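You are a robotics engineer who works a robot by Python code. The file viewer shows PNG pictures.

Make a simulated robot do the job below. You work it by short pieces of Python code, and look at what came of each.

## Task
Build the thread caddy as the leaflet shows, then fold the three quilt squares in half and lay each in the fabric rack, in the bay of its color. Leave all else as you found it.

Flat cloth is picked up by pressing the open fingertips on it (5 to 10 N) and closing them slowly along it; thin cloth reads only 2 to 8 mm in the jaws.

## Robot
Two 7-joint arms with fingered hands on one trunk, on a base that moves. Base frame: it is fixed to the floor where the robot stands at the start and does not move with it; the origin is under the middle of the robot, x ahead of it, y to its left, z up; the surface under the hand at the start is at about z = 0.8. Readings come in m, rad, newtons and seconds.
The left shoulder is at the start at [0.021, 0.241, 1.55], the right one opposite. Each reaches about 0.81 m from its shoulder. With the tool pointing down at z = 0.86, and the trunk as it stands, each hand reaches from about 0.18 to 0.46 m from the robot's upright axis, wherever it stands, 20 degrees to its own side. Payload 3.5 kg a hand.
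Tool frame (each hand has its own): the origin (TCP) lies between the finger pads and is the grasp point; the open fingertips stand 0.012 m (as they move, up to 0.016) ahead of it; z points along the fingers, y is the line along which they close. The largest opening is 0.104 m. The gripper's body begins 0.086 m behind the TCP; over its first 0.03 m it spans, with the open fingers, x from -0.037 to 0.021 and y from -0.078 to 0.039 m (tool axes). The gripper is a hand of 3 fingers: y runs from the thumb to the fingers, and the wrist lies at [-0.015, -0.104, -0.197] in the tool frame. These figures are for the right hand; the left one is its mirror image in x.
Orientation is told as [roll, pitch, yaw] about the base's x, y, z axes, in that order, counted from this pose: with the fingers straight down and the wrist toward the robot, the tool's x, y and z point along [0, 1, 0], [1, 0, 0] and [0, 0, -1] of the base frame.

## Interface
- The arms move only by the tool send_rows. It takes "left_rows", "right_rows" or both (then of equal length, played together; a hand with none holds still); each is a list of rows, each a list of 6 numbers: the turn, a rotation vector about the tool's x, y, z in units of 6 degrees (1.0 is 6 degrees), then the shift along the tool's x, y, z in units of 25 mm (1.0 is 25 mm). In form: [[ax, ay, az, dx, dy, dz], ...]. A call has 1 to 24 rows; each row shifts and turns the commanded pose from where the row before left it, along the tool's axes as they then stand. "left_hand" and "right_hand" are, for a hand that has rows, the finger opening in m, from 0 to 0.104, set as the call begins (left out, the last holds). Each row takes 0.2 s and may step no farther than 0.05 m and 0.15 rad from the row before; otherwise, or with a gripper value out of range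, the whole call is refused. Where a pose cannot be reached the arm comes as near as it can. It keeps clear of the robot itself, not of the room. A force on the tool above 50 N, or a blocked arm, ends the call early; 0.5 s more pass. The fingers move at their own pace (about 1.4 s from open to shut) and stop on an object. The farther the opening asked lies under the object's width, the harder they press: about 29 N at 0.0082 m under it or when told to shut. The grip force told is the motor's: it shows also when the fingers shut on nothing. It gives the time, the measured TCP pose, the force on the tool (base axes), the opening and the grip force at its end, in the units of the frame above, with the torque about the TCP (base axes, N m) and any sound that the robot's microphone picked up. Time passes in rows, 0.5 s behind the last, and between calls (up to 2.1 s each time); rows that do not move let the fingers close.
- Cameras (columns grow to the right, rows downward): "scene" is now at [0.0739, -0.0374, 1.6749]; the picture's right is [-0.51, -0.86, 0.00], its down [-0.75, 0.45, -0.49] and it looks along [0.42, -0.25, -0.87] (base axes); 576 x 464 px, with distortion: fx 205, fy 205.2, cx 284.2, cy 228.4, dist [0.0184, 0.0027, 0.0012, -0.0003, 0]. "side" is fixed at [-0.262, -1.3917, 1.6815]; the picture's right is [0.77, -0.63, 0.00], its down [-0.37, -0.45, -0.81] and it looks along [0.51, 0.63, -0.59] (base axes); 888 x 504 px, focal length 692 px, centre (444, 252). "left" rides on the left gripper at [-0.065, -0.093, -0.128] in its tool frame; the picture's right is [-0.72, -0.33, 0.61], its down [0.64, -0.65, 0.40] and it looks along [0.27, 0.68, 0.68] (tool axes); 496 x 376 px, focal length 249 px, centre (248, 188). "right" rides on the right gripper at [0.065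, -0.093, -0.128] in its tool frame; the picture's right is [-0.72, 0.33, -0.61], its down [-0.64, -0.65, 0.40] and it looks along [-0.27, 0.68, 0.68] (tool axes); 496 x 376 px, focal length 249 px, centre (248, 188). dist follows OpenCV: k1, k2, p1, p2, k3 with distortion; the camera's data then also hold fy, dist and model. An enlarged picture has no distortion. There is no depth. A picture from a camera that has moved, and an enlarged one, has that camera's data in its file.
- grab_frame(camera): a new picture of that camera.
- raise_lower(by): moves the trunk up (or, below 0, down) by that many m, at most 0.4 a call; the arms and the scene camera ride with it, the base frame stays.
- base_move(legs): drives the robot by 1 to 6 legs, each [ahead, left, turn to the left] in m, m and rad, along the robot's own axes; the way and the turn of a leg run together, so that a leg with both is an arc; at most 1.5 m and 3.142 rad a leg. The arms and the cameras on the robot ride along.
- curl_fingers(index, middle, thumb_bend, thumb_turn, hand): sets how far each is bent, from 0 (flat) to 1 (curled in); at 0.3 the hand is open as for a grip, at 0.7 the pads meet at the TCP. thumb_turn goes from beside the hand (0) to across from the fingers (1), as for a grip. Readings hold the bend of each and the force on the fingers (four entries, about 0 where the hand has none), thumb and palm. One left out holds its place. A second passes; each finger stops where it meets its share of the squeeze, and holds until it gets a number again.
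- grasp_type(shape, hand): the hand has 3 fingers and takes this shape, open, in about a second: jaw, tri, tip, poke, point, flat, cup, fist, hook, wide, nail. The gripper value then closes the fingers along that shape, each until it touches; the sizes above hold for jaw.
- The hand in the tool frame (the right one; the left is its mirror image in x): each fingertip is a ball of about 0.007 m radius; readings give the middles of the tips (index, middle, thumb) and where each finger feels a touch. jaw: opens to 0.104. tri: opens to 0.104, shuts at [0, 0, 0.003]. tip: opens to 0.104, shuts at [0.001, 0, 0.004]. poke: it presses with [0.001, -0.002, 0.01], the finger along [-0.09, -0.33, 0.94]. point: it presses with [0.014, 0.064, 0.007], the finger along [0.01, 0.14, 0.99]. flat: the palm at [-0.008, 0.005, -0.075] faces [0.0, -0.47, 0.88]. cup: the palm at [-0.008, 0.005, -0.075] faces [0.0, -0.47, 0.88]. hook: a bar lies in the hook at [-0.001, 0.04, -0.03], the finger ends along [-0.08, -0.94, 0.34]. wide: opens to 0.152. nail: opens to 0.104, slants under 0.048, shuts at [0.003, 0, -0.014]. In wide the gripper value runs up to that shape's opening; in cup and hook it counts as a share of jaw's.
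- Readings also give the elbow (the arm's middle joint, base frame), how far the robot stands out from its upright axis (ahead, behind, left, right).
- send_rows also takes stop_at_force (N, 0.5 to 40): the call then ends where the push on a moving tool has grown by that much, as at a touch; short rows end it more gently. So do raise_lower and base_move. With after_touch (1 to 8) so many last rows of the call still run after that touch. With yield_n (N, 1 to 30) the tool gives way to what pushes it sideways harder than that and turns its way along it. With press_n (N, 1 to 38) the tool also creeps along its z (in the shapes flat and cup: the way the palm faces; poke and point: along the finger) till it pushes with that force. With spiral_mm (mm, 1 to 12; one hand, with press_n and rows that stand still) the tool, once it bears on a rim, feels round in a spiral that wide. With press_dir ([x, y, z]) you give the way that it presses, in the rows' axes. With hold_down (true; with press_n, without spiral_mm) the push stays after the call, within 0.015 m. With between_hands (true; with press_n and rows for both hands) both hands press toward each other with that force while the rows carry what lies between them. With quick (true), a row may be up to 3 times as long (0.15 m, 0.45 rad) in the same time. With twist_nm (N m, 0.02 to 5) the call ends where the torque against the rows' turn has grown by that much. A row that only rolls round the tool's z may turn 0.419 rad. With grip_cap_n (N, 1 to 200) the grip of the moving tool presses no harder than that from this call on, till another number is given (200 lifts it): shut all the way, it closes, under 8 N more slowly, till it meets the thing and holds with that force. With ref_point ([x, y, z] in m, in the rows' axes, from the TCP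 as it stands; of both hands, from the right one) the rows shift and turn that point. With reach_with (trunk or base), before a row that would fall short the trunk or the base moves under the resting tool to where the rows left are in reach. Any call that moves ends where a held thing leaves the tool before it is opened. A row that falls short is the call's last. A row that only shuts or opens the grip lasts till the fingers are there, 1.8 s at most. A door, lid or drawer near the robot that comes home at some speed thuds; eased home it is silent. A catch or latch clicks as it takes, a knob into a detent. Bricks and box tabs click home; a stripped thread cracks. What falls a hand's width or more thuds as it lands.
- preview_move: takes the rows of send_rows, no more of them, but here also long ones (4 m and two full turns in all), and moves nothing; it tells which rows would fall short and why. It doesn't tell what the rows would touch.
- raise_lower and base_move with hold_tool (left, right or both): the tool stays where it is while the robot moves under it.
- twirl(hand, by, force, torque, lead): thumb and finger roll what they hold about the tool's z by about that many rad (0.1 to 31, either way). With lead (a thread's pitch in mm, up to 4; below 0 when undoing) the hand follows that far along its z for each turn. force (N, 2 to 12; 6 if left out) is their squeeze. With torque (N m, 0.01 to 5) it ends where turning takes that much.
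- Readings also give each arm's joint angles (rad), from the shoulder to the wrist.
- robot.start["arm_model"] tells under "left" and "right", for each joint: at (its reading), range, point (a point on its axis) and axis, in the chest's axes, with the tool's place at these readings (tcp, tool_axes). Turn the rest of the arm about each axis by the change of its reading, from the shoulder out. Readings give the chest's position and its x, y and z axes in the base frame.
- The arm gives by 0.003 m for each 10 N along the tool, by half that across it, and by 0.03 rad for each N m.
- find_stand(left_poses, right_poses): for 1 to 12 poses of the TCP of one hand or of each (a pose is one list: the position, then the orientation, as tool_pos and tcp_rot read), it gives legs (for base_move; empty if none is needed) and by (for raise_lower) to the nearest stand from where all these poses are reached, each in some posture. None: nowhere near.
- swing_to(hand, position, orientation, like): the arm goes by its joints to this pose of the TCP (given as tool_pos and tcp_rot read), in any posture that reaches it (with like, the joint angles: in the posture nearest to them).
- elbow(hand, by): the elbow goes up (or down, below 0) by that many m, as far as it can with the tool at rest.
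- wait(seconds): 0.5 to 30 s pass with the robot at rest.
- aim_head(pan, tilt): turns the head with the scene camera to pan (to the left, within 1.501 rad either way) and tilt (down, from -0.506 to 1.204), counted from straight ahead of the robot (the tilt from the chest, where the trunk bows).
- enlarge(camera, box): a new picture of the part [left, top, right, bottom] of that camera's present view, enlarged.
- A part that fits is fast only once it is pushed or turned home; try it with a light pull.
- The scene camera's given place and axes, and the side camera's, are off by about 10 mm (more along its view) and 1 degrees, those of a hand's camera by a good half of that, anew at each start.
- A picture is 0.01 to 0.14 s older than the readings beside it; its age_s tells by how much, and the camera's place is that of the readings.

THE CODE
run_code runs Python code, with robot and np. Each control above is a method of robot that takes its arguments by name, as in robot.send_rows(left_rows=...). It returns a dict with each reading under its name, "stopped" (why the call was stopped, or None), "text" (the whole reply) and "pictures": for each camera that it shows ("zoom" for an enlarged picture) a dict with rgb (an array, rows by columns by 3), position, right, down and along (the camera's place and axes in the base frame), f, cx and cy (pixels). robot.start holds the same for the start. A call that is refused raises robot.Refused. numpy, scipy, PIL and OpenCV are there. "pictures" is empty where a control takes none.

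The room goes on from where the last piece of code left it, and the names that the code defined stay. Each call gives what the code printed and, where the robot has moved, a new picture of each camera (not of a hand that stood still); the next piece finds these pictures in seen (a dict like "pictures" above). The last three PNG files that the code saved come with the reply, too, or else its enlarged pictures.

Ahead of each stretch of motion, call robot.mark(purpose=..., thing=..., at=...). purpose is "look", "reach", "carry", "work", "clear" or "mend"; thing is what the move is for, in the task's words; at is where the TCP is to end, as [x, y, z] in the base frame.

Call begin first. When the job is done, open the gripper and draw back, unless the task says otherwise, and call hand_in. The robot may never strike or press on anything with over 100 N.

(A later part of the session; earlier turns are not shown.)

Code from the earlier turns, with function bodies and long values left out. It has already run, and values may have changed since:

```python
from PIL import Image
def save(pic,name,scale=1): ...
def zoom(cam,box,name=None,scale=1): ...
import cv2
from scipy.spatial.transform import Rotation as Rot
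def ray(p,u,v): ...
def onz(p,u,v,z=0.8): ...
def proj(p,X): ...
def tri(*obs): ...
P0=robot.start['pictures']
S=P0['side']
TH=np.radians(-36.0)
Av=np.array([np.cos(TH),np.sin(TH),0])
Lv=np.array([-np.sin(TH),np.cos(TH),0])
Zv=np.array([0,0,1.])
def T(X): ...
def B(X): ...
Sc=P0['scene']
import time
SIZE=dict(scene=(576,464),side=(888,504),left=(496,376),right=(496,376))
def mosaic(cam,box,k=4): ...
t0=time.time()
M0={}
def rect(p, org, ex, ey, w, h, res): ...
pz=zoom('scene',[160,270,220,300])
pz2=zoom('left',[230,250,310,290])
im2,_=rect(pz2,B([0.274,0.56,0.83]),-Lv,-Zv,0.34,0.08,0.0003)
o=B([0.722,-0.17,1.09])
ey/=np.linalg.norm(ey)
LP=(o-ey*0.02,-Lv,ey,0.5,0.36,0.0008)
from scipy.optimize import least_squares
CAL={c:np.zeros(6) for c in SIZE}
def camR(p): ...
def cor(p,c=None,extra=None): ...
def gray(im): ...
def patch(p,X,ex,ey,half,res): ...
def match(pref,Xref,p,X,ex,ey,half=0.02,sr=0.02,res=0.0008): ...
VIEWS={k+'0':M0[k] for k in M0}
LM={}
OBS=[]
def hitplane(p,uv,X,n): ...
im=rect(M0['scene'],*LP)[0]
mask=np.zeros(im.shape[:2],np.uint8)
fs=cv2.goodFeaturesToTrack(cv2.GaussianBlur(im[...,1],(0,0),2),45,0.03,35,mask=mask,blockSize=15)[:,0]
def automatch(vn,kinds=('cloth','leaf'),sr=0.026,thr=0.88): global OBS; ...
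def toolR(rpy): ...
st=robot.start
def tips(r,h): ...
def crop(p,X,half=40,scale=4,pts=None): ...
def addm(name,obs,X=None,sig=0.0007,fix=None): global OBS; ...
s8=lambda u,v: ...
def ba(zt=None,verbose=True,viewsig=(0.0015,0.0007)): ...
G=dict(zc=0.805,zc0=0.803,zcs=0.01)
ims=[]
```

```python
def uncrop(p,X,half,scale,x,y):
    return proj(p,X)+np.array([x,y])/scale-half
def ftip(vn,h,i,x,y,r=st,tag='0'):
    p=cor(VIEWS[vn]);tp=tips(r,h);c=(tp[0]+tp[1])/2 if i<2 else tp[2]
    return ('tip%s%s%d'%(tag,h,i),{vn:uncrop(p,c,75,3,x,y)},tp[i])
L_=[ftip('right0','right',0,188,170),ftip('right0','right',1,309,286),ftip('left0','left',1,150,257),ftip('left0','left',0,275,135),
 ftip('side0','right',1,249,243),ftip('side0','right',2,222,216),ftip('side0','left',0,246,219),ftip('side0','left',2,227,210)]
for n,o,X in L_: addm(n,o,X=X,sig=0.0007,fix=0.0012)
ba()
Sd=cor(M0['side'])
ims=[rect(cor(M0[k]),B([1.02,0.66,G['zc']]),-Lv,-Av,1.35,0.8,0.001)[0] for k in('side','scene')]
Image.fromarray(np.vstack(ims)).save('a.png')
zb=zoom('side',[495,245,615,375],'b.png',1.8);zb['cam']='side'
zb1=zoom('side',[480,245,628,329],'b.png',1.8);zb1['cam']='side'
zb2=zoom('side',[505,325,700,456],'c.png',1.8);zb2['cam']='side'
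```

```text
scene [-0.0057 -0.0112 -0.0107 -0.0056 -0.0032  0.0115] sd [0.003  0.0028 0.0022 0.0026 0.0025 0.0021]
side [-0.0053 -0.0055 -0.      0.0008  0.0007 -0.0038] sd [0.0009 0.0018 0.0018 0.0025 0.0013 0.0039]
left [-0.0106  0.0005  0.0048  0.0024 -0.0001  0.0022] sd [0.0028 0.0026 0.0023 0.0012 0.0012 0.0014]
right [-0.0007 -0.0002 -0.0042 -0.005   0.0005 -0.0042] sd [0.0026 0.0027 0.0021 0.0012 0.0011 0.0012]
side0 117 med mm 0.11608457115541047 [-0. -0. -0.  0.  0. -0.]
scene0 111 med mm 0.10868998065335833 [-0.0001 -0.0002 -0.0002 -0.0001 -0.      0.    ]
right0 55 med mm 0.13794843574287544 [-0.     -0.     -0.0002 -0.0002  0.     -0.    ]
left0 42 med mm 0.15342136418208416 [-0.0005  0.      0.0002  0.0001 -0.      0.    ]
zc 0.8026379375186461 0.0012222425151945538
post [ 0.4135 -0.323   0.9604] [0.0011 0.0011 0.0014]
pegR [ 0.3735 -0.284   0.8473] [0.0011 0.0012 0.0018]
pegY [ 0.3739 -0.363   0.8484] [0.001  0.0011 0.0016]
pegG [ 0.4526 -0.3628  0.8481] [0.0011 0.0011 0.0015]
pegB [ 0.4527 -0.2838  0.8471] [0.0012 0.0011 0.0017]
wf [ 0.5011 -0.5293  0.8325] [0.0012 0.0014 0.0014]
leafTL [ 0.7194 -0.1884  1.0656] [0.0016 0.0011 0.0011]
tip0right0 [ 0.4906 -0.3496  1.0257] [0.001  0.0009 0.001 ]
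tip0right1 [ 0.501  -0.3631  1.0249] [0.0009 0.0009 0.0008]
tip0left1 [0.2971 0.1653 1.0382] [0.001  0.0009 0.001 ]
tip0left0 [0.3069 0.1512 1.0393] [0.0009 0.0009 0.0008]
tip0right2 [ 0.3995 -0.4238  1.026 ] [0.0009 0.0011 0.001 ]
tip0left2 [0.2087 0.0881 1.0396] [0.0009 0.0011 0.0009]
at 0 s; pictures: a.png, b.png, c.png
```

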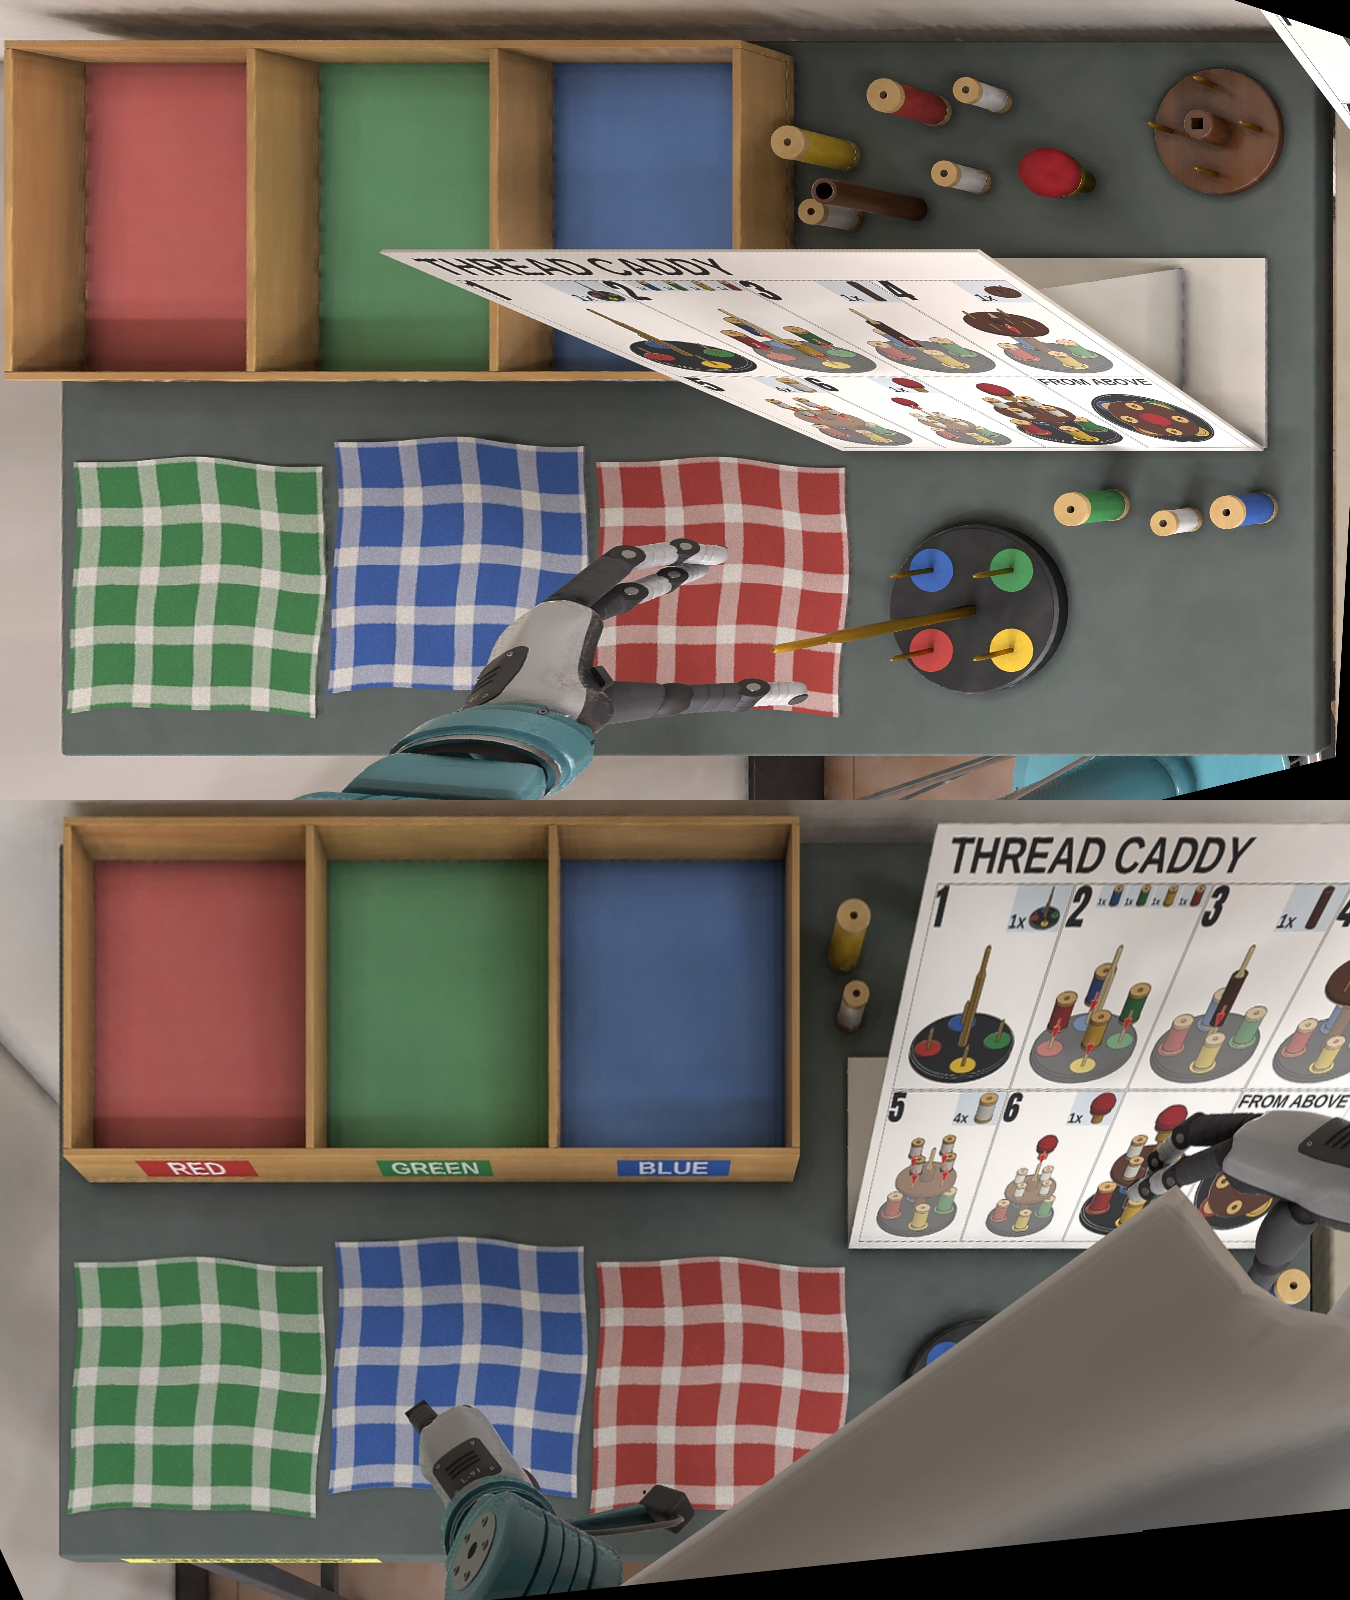

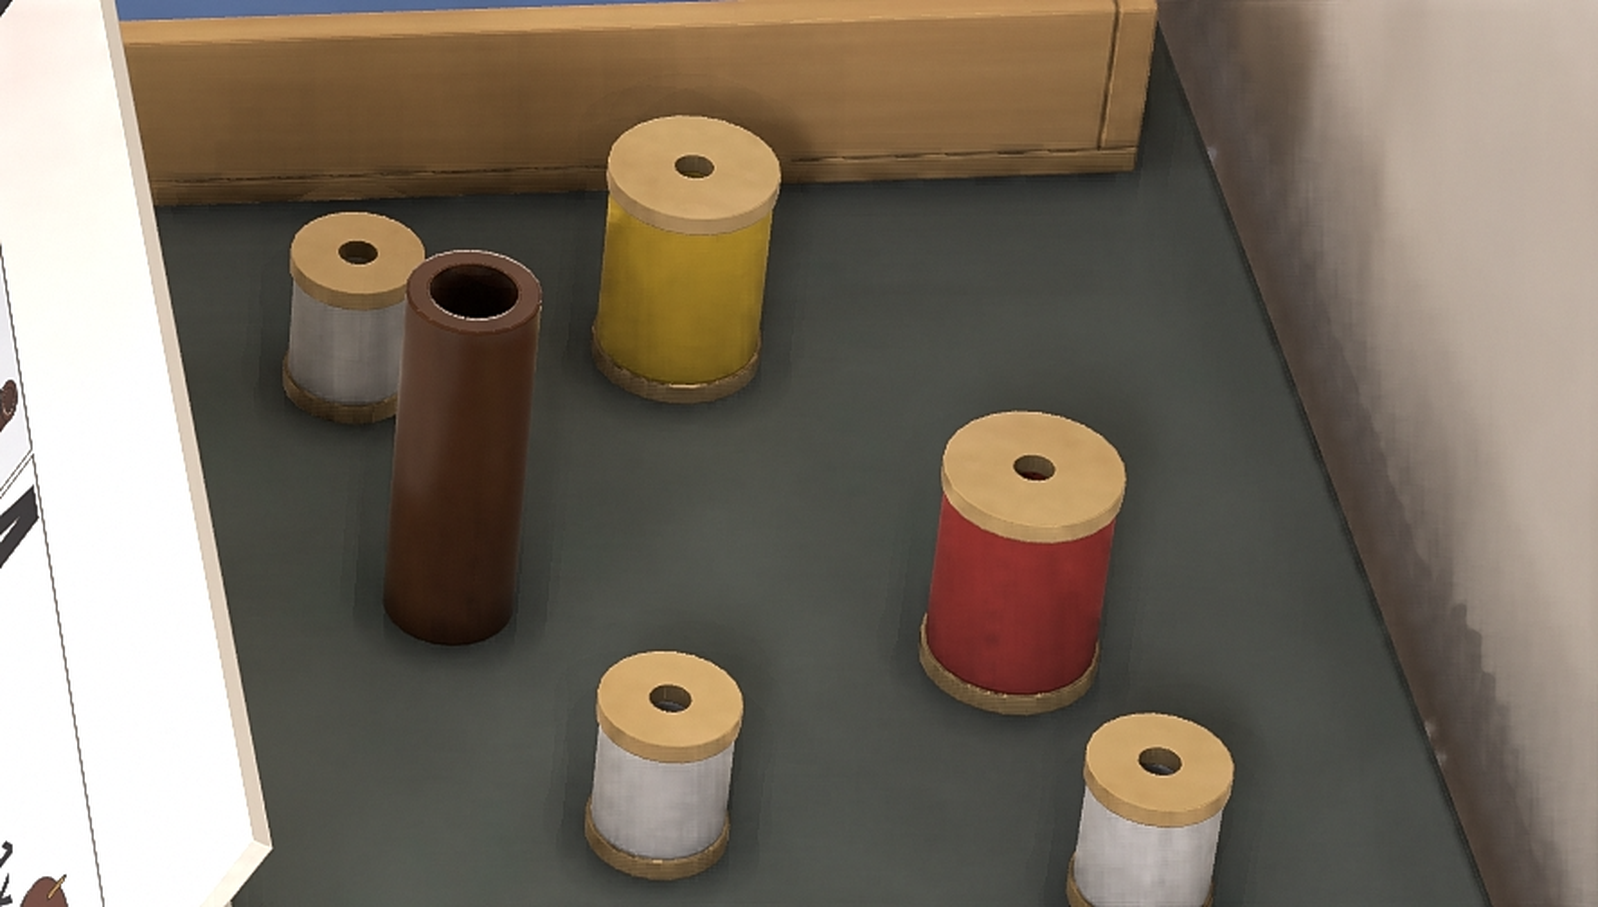

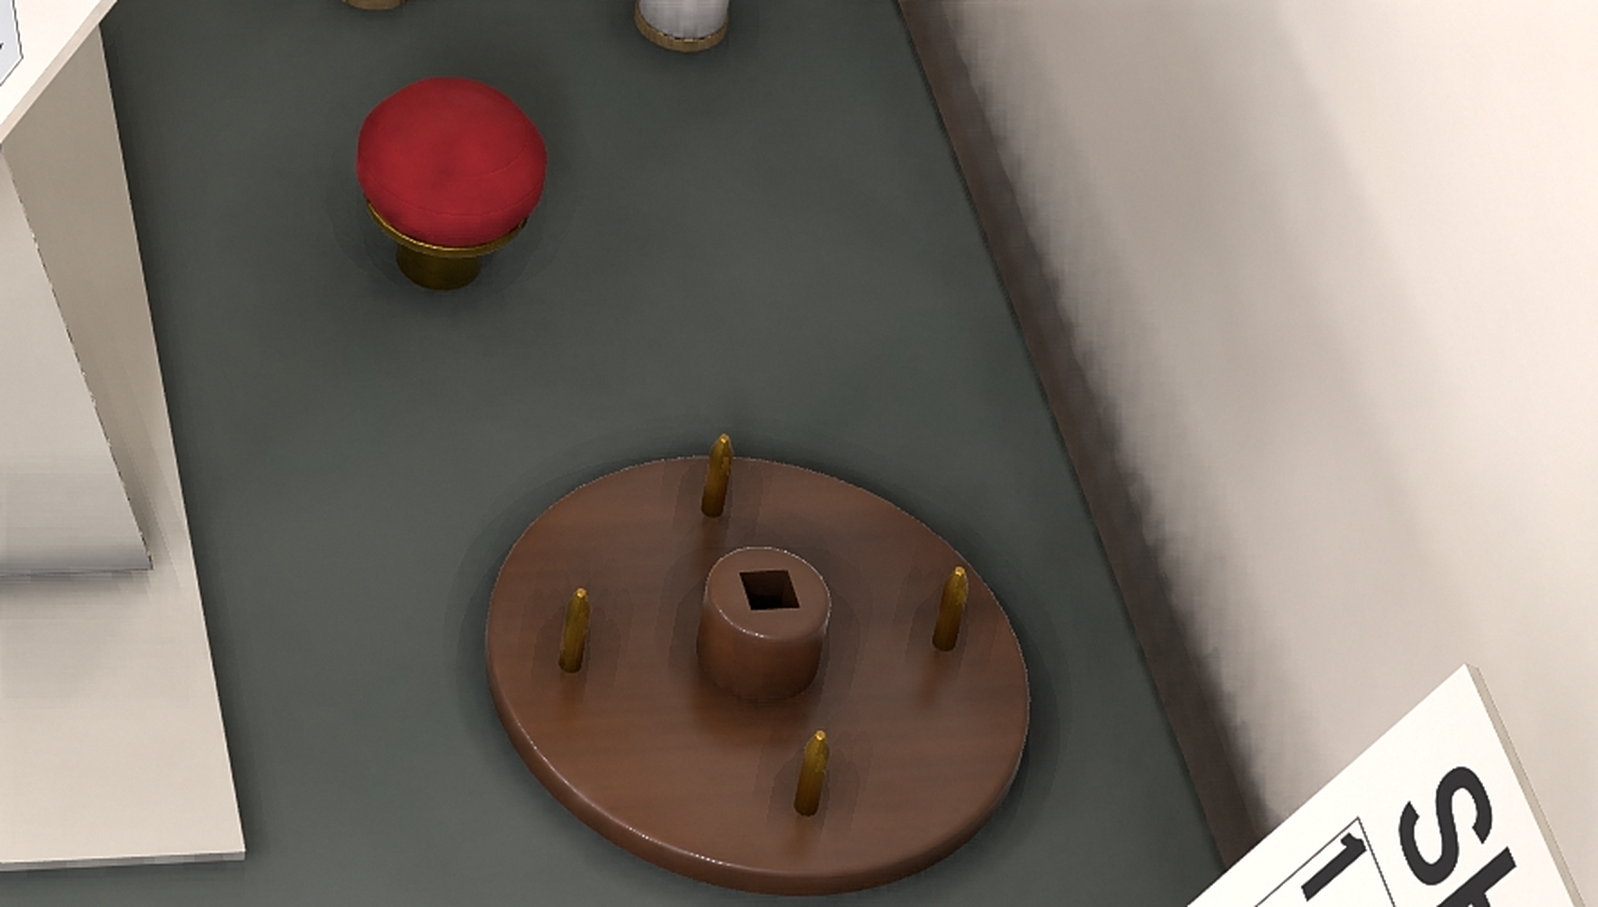

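```python
ZT=0.800
def fitcyl(p,top,botfront,left,right,s=1.8):
    p=cor(p);f=lambda q:((q[0]+0.5)/s-0.5,(q[1]+0.5)/s-0.5)
    bf=onz(p,*f(botfront),ZT)
    z=0.84
    for _ in range(6):
        c=onz(p,*f(top),z);r=np.linalg.norm(onz(p,*f(left),z)-onz(p,*f(right),z))/2
        cb=bf+Lv*r*0.98
        o,d=ray(p,*f(top));t=((cb-o)@Lv)/(d@Lv);z=(o+d*t)[2]
    return T(c),r
for n,a in dict(Y=((694,166),(680,403),(608,166),(780,166)),R=((1034,467),(1015,714),(942,467),(1126,467)),w1=((357,252),(350,423),(291,252),(424,252)),w2=((670,698),(659,880),(597,698),(743,698)),sl=((474,290),(452,645),(406,290),(542,290))).items():
    print(n,fitcyl(zb1,*a))
f18=lambda u,v:((u+0.5)/1.8-0.5,(v+0.5)/1.8-0.5)
print('w3',T(onz(cor(zb1),*f18(1159,761),0.8325)))
Sc0=cor(M0['scene'])
def rectuv(p,x,y): return proj(p,B([1.02-y/1000,0.66-x/1000,G['zc']]))
print('Y tri',T(tri((cor(zb1),*f18(694,166)),(Sc0,*rectuv(Sc0,853,115)))[0]))
print('w1 tri',T(tri((cor(zb1),*f18(357,252)),(Sc0,*rectuv(Sc0,856,193)))[0]))
print('B tri',T(tri((Sd,*s8(557,1088.5)),(Sc0,*rectuv(Sc0,1293,486)))[0]))
print('G',T(onz(Sd,*s8(575,861),0.846)))
p=cor(zb2)
for n,q,z in(('p1',(713,512),0.808),('p2',(571,667),0.808),('p3',(945,645),0.808),('p4',(806,810),0.808),('front',(815,895),0.8),('cushfront',(443,290),0.8)):
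    print(n,T(onz(p,*f18(*q),z)))
print('leaf TR',T(onz(cor(zb1),*f18(270,848),1.066)))
print('ship TL',T(tri((p,*f18(1467,664)),(cor(dict(Sc,cam='scene')),497,141))[0]))
def circ(im,p,c,r,col=(0,255,255),s=1.0,th=1):
    pts=np.array([proj(p,c+r*(np.cos(t)*Av+np.sin(t)*Lv)) for t in np.linspace(0,2*np.pi,60)])
    cv2.polylines(im,[np.round(((pts+0.5)*s-0.5)*16).astype(np.int32)],True,col,th,cv2.LINE_AA,4)
def big(p,s): return cv2.resize(p['rgb'],None,fx=s,fy=s,interpolation=cv2.INTER_CUBIC)
im=big(zb2,1.8)
tc=np.mean([onz(p,*f18(*q),0.808) for q in((713,512),(571,667),(945,645),(806,810))],0);print('tray c',T(tc))
for z,r in((0,0.062),(-0.008,0.062),(0.022,0.014),(0,0.014)): circ(im,p,tc+Zv*z,r,s=1.8)
cc=onz(p,*f18(443,290),0.8)+Lv*0.0105;print('cush',T(cc))
for z,r in((0,0.0105),(0.022,0.021),(0.04,0.0235)): circ(im,p,cc+Zv*z,r,s=1.8)
Image.fromarray(im).save('a.png')
def vert(p,uv,c):
    o,d=ray(p,*uv);t=((c-o)[:2]@d[:2])/(d[:2]@d[:2]);return (o+d*t)
print('hub top',T(vert(p,f18(769,590),tc)),'pin top',T(vert(p,f18(820,733),onz(p,*f18(806,810),0.808))))
for q in((740,573),(788,570),(799,607),(750,610)): print(T(onz(p,*f18(*q),0.830)))
zc_=zoom('side',[255,255,385,375]);zc_['cam']='side'
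zc_=zoom('side',[240,258,420,360],'b.png',1.8);zc_['cam']='side'
```

```text
Y (array([ 0.8657, -0.1813,  0.844 ]), np.float64(0.016027539412368157))
R (array([ 0.9106, -0.2725,  0.8438]), np.float64(0.016264137881483773))
w1 (array([ 0.8024, -0.1872,  0.8311]), np.float64(0.012398348747892952))
w2 (array([ 0.8395, -0.3158,  0.831 ]), np.float64(0.012613503870825772))
sl (array([ 0.8121, -0.2521,  0.8721]), np.float64(0.011985189354812123))
w3 [ 0.9196 -0.3385  0.8325]
Y tri [ 0.8653 -0.1826  0.8449]
w1 tri [ 0.802  -0.1886  0.8321]
B tri [ 0.5125 -0.6008  0.8452]
G [ 0.5158 -0.4531  0.846 ]
p1 [ 0.8874 -0.5169  0.808 ]
p2 [ 0.8441 -0.5615  0.808 ]
p3 [ 0.9321 -0.56    0.808 ]
p4 [ 0.8886 -0.6048  0.808 ]
front [ 0.8876 -0.6217  0.8   ]
cushfront [ 0.8381 -0.433   0.8   ]
leaf TR [ 0.7218 -0.6074  1.066 ]
ship TL [ 0.9195 -0.784   1.0698]
tray c [ 0.888  -0.5608  0.808 ]
cush [ 0.8381 -0.4225  0.8   ]
hub top [ 0.8877 -0.5607  0.8307] pin top [ 0.8882 -0.6046  0.8343]
[ 0.8824 -0.5547  0.83  ]
[ 0.8936 -0.5545  0.83  ]
[ 0.8936 -0.5654  0.83  ]
[ 0.8822 -0.5657  0.83  ]
at 0 s; pictures: a.png, b.png
```

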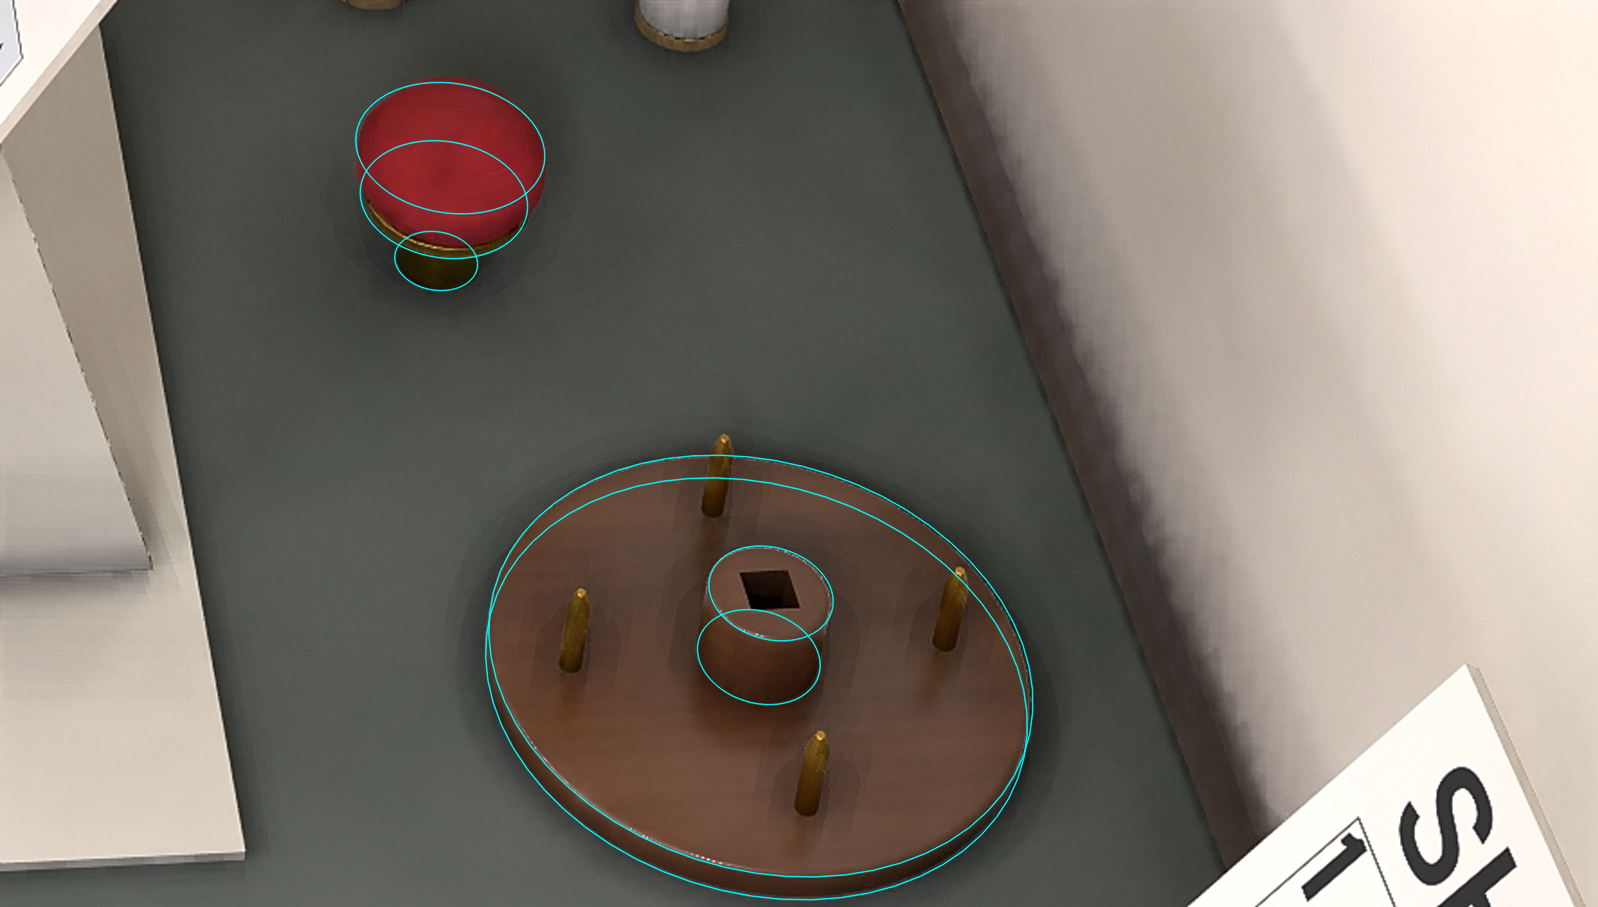

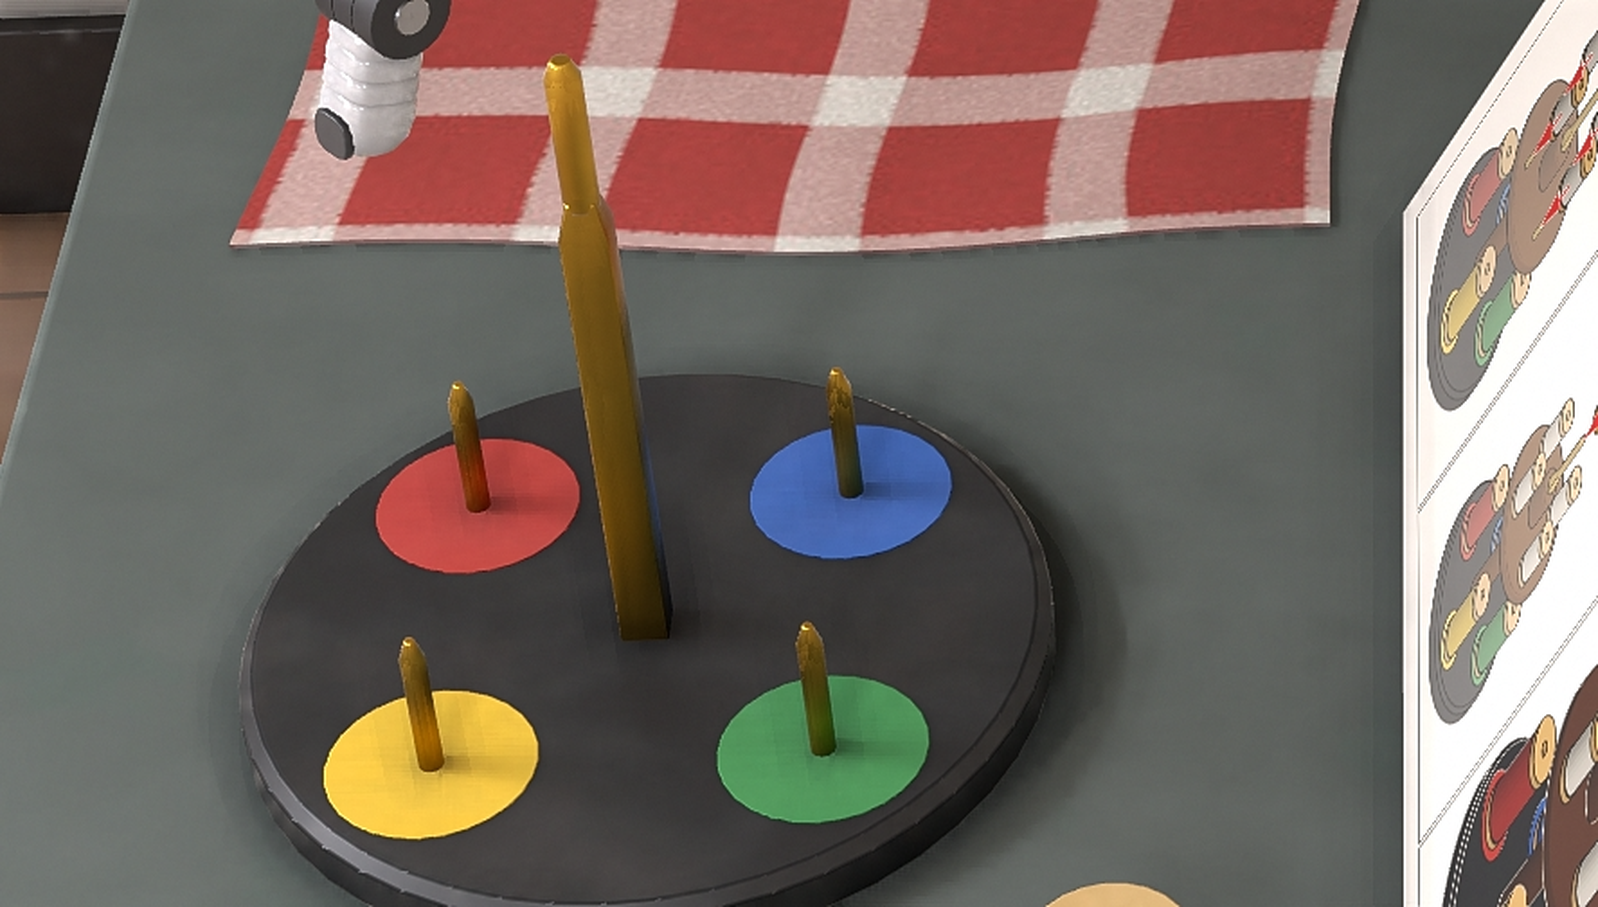

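```python
AM=robot.start['arm_model']
def rotax(a,t):
    K=np.array([[0,-a[2],a[1]],[a[2],0,-a[0]],[-a[1],a[0],0]]);return np.eye(3)+np.sin(t)*K+(1-np.cos(t))*K@K
MOD={}
for h in('left','right'):
    m=AM[h];ax=np.array(m['axis']);ax/=np.linalg.norm(ax,axis=1)[:,None]
    Rt=np.array(m['tool_axes']).T;U,_,Vt=np.linalg.svd(Rt)
    MOD[h]=dict(at=np.array(m['at']),ax=ax,pt=np.array(m['point']),tcp=np.array(m['tcp']),R=U@Vt,rng=np.array(m['range']))
def fk(h,q):
    m=MOD[h];R=np.eye(3);t=np.zeros(3);pts=[];axs=[]
    for i in range(7):
        pts.append(R@m['pt'][i]+t);axs.append(R@m['ax'][i])
        Ri=rotax(m['ax'][i],q[i]-m['at'][i]);t=t+R@(m['pt'][i]-Ri@m['pt'][i]);R=R@Ri
    return R@m['tcp']+t,R@m['R'],np.array(pts),np.array(axs)
for h in('left','right'):
    p,R,pts,axs=fk(h,np.zeros(7));print(h,p,'\n',R,'\n',pts,'\n',axs)
# rods & column from the side camera
Sn=cor(dict(S,cam='side'))
zr=zoom('side',[0,0,300,260],'a.png',1.6);zr['cam']='side'
zr2=zoom('side',[0,250,300,504],'b.png',1.6);zr2['cam']='side'
im=big(Sn,2)
for z in(0.1,0.2,0.25,0.3):circ(im,Sn,np.array([0,0,z]),0.24,s=2)
for z in(0.55,0.8,1.0):circ(im,Sn,np.array([0,0,z]),0.085,(255,255,0),s=2)
for z in(1.25,):circ(im,Sn,np.array([0,0,z]),0.15,(255,0,0),s=2)
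Image.fromarray(im[:,:900]).save('c.png')
```

```text
left [-0.0154  0.2254 -0.8005] 
 [[-0.0001  0.7986 -0.6018]
 [ 1.      0.     -0.0001]
 [-0.0001 -0.6018 -0.7986]] 
 [[ 0.02    0.1735  0.    ]
 [ 0.02    0.2405  0.    ]
 [ 0.02    0.2405 -0.0904]
 [ 0.0487  0.2406 -0.3016]
 [ 0.02    0.2405 -0.3907]
 [ 0.02    0.2405 -0.5801]
 [ 0.0199  0.2406 -0.6351]] 
 [[ 0.     -1.      0.    ]
 [ 1.      0.      0.0001]
 [-0.      0.      1.    ]
 [ 0.0001 -1.      0.    ]
 [-0.0001  0.      1.    ]
 [ 0.0001 -1.      0.0001]
 [-0.      0.0001  1.    ]]
right [-0.0152 -0.2255 -0.8004] 
 [[ 0.0001  0.7987 -0.6018]
 [ 1.     -0.0002  0.    ]
 [-0.0001 -0.6018 -0.7987]] 
 [[ 0.02   -0.1735  0.    ]
 [ 0.02   -0.2405  0.    ]
 [ 0.02   -0.2405 -0.0905]
 [ 0.0488 -0.2406 -0.3017]
 [ 0.0201 -0.2405 -0.3908]
 [ 0.0201 -0.2406 -0.58  ]
 [ 0.0201 -0.2406 -0.635 ]] 
 [[ 0.     -1.      0.    ]
 [-1.      0.     -0.    ]
 [ 0.      0.     -1.    ]
 [-0.0001 -1.      0.0001]
 [ 0.0001 -0.     -1.    ]
 [-0.0002 -1.      0.0001]
 [ 0.0001 -0.0001 -1.    ]]
at 0 s; pictures: a.png, b.png, c.png
```

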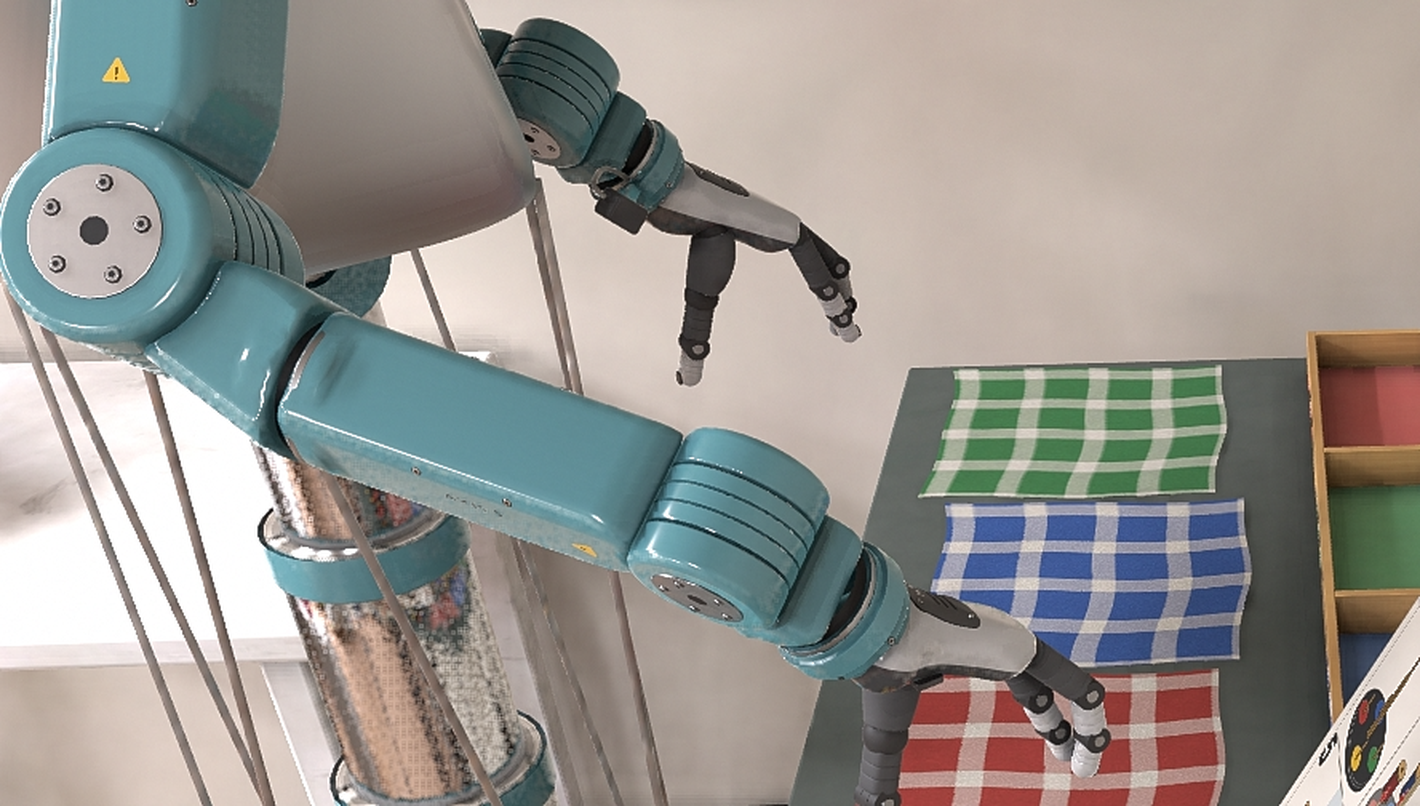

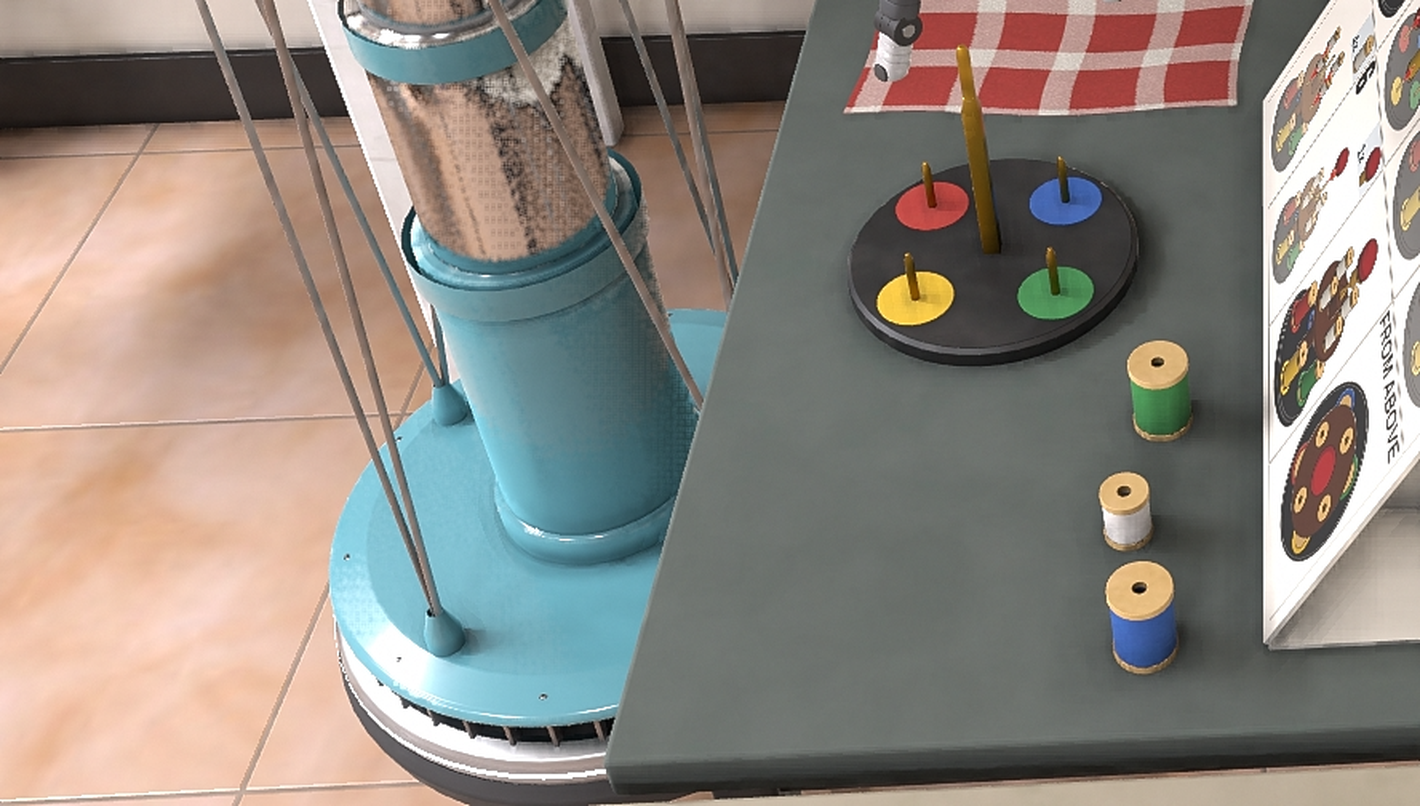

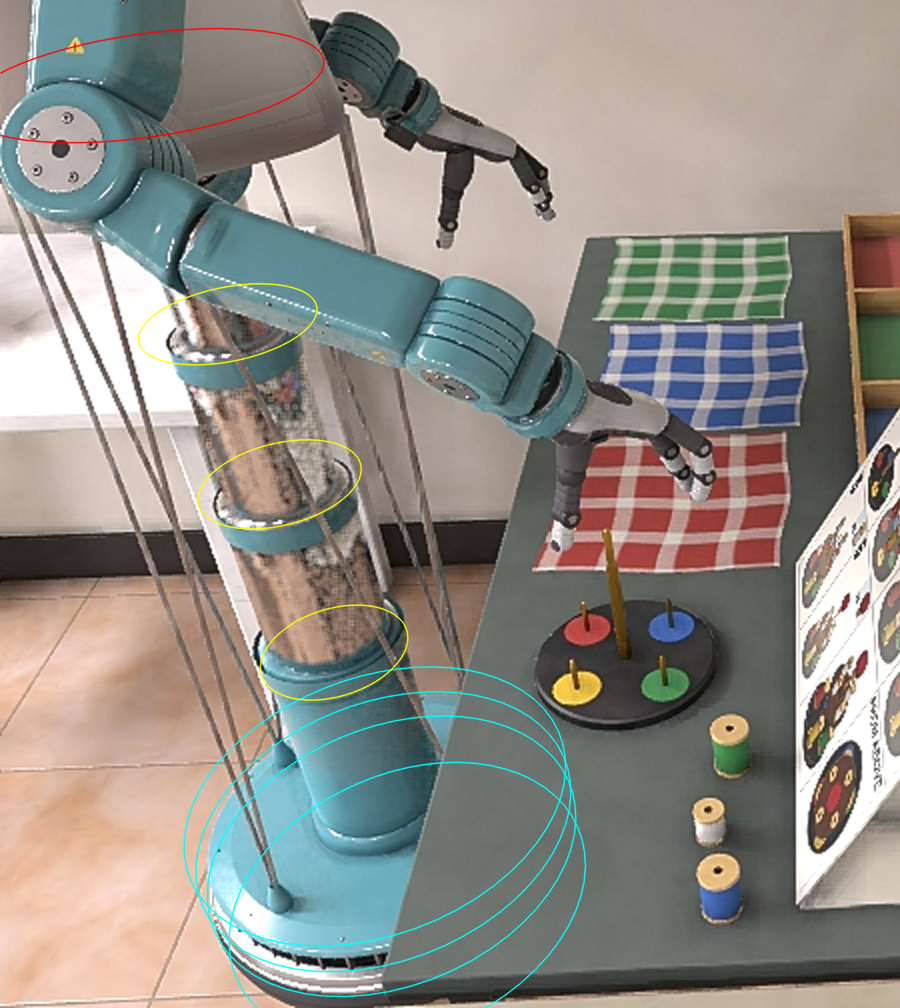

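```python
f16=lambda u,v:((u+0.5)/1.6-0.5,(v+0.5)/1.6-0.5)
for z in(0.2,0.25,0.3):
    print(z,[ (onz(cor(zr2),*f16(*q),z)[:2], np.linalg.norm(onz(cor(zr2),*f16(*q),z)[:2])) for q in((436,615),(443,385))])
for z in(1.1,1.15,1.2,1.25):
    print(z,[onz(cor(zr),*f16(*q),z)[:2] for q in((538,182),(400,252),(533,200))])
print(robot.grab_frame(camera='left')['text'])
p=cor(dict(P0['left'],cam='left'))
for z in (0.2,0.25):print([np.linalg.norm(onz(p,*q,z)[:2]) for q in((390,374),(420,336),(460,326),(494,332))])
res=[]
for a in(0.80,0.86,0.9,0.94,0.98,1.02,1.06):
  for z in(0.83,1.15):
    r=robot.find_stand(right_poses=[list(B((a,-0.3,z)))+[0,0,TH]])
    lg=r.get('legs');
    if lg is None: print(a,z,None);continue
    x=np.zeros(3)
    for g in lg:
        x[:2]+=np.array([[np.cos(x[2]),-np.sin(x[2])],[np.sin(x[2]),np.cos(x[2])]])@g[:2];x[2]+=g[2]
    print(a,z,lg,r.get('by'),T([x[0],x[1],0])[:2],np.degrees(x[2]-TH))
```

```text
0.2 [(array([-0.1555,  0.0271]), np.float64(0.15784460456956625)), (array([-0.0581,  0.2849]), np.float64(0.29080766428460564))]
0.25 [(array([-0.1592, -0.0209]), np.float64(0.16051463397661364)), (array([-0.0651,  0.2283]), np.float64(0.2373956469365282))]
0.3 [(array([-0.1628, -0.0688]), np.float64(0.1767413399042767)), (array([-0.072 ,  0.1717]), np.float64(0.1861568237900199))]
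1.1 [array([0.2289, 0.2044]), array([0.1034, 0.136 ]), array([0.2122, 0.1717])]
1.15 [array([0.1866, 0.0673]), array([0.072 , 0.0047]), array([0.1714, 0.0374])]
1.2 [array([ 0.1444, -0.0698]), array([ 0.0405, -0.1265]), array([ 0.1306, -0.0969])]
1.25 [array([ 0.1022, -0.2069]), array([ 0.009 , -0.2578]), array([ 0.0898, -0.2313])]
taken
[np.float64(0.23012682553113412), np.float64(0.22971616613786197), np.float64(0.2329710284520385), np.float64(0.22994915768271026)]
[np.float64(0.2227628357849866), np.float64(0.2276486281245493), np.float64(0.23234228115501082), np.float64(0.22934824993516106)]
0.8 0.83 [[0.075, -0.075, 0.0]] -0.4 [ 0.1048 -0.0166] 36.0
0.8 1.15 [[0.075, -0.075, 0.0]] -0.1 [ 0.1048 -0.0166] 36.0
0.86 0.83 [[0.075, -0.15, 0.0]] -0.4 [ 0.1488 -0.0773] 36.0
0.86 1.15 [[0.075, -0.15, 0.0]] -0.3 [ 0.1488 -0.0773] 36.0
0.9 0.83 [[0.075, -0.15, 0.0]] -0.4 [ 0.1488 -0.0773] 36.0
0.9 1.15 [[0.075, -0.15, 0.0], [0.0, 0.0, 0.262]] -0.3 [ 0.1488 -0.0773] 51.011494232427566
0.94 0.83 [[0.0, -0.225, 0.0], [0.0, 0.0, 0.262]] -0.4 [ 0.1323 -0.182 ] 51.011494232427566
0.94 1.15 [[0.0, -0.225, 0.0], [0.0, 0.0, 0.524]] -0.2 [ 0.1323 -0.182 ] 66.02298846485513
0.98 0.83 [[-0.075, -0.375, 0.0], [0.0, 0.0, 0.524]] -0.4 [ 0.1597 -0.3475] 66.02298846485513
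0.98 1.15 [[0.0, -0.225, 0.0], [0.0, 0.0, 0.524]] -0.2 [ 0.1323 -0.182 ] 66.02298846485513
1.02 0.83 [[-0.075, -0.375, 0.0], [0.0, 0.0, 0.524]] -0.4 [ 0.1597 -0.3475] 66.02298846485513
1.02 1.15 [[0.0, -0.225, 0.0], [0.0, 0.0, 0.524]] -0.2 [ 0.1323 -0.182 ] 66.02298846485513
1.06 0.83 None
1.06 1.15 None
at 0 s; pictures: scene, side
```

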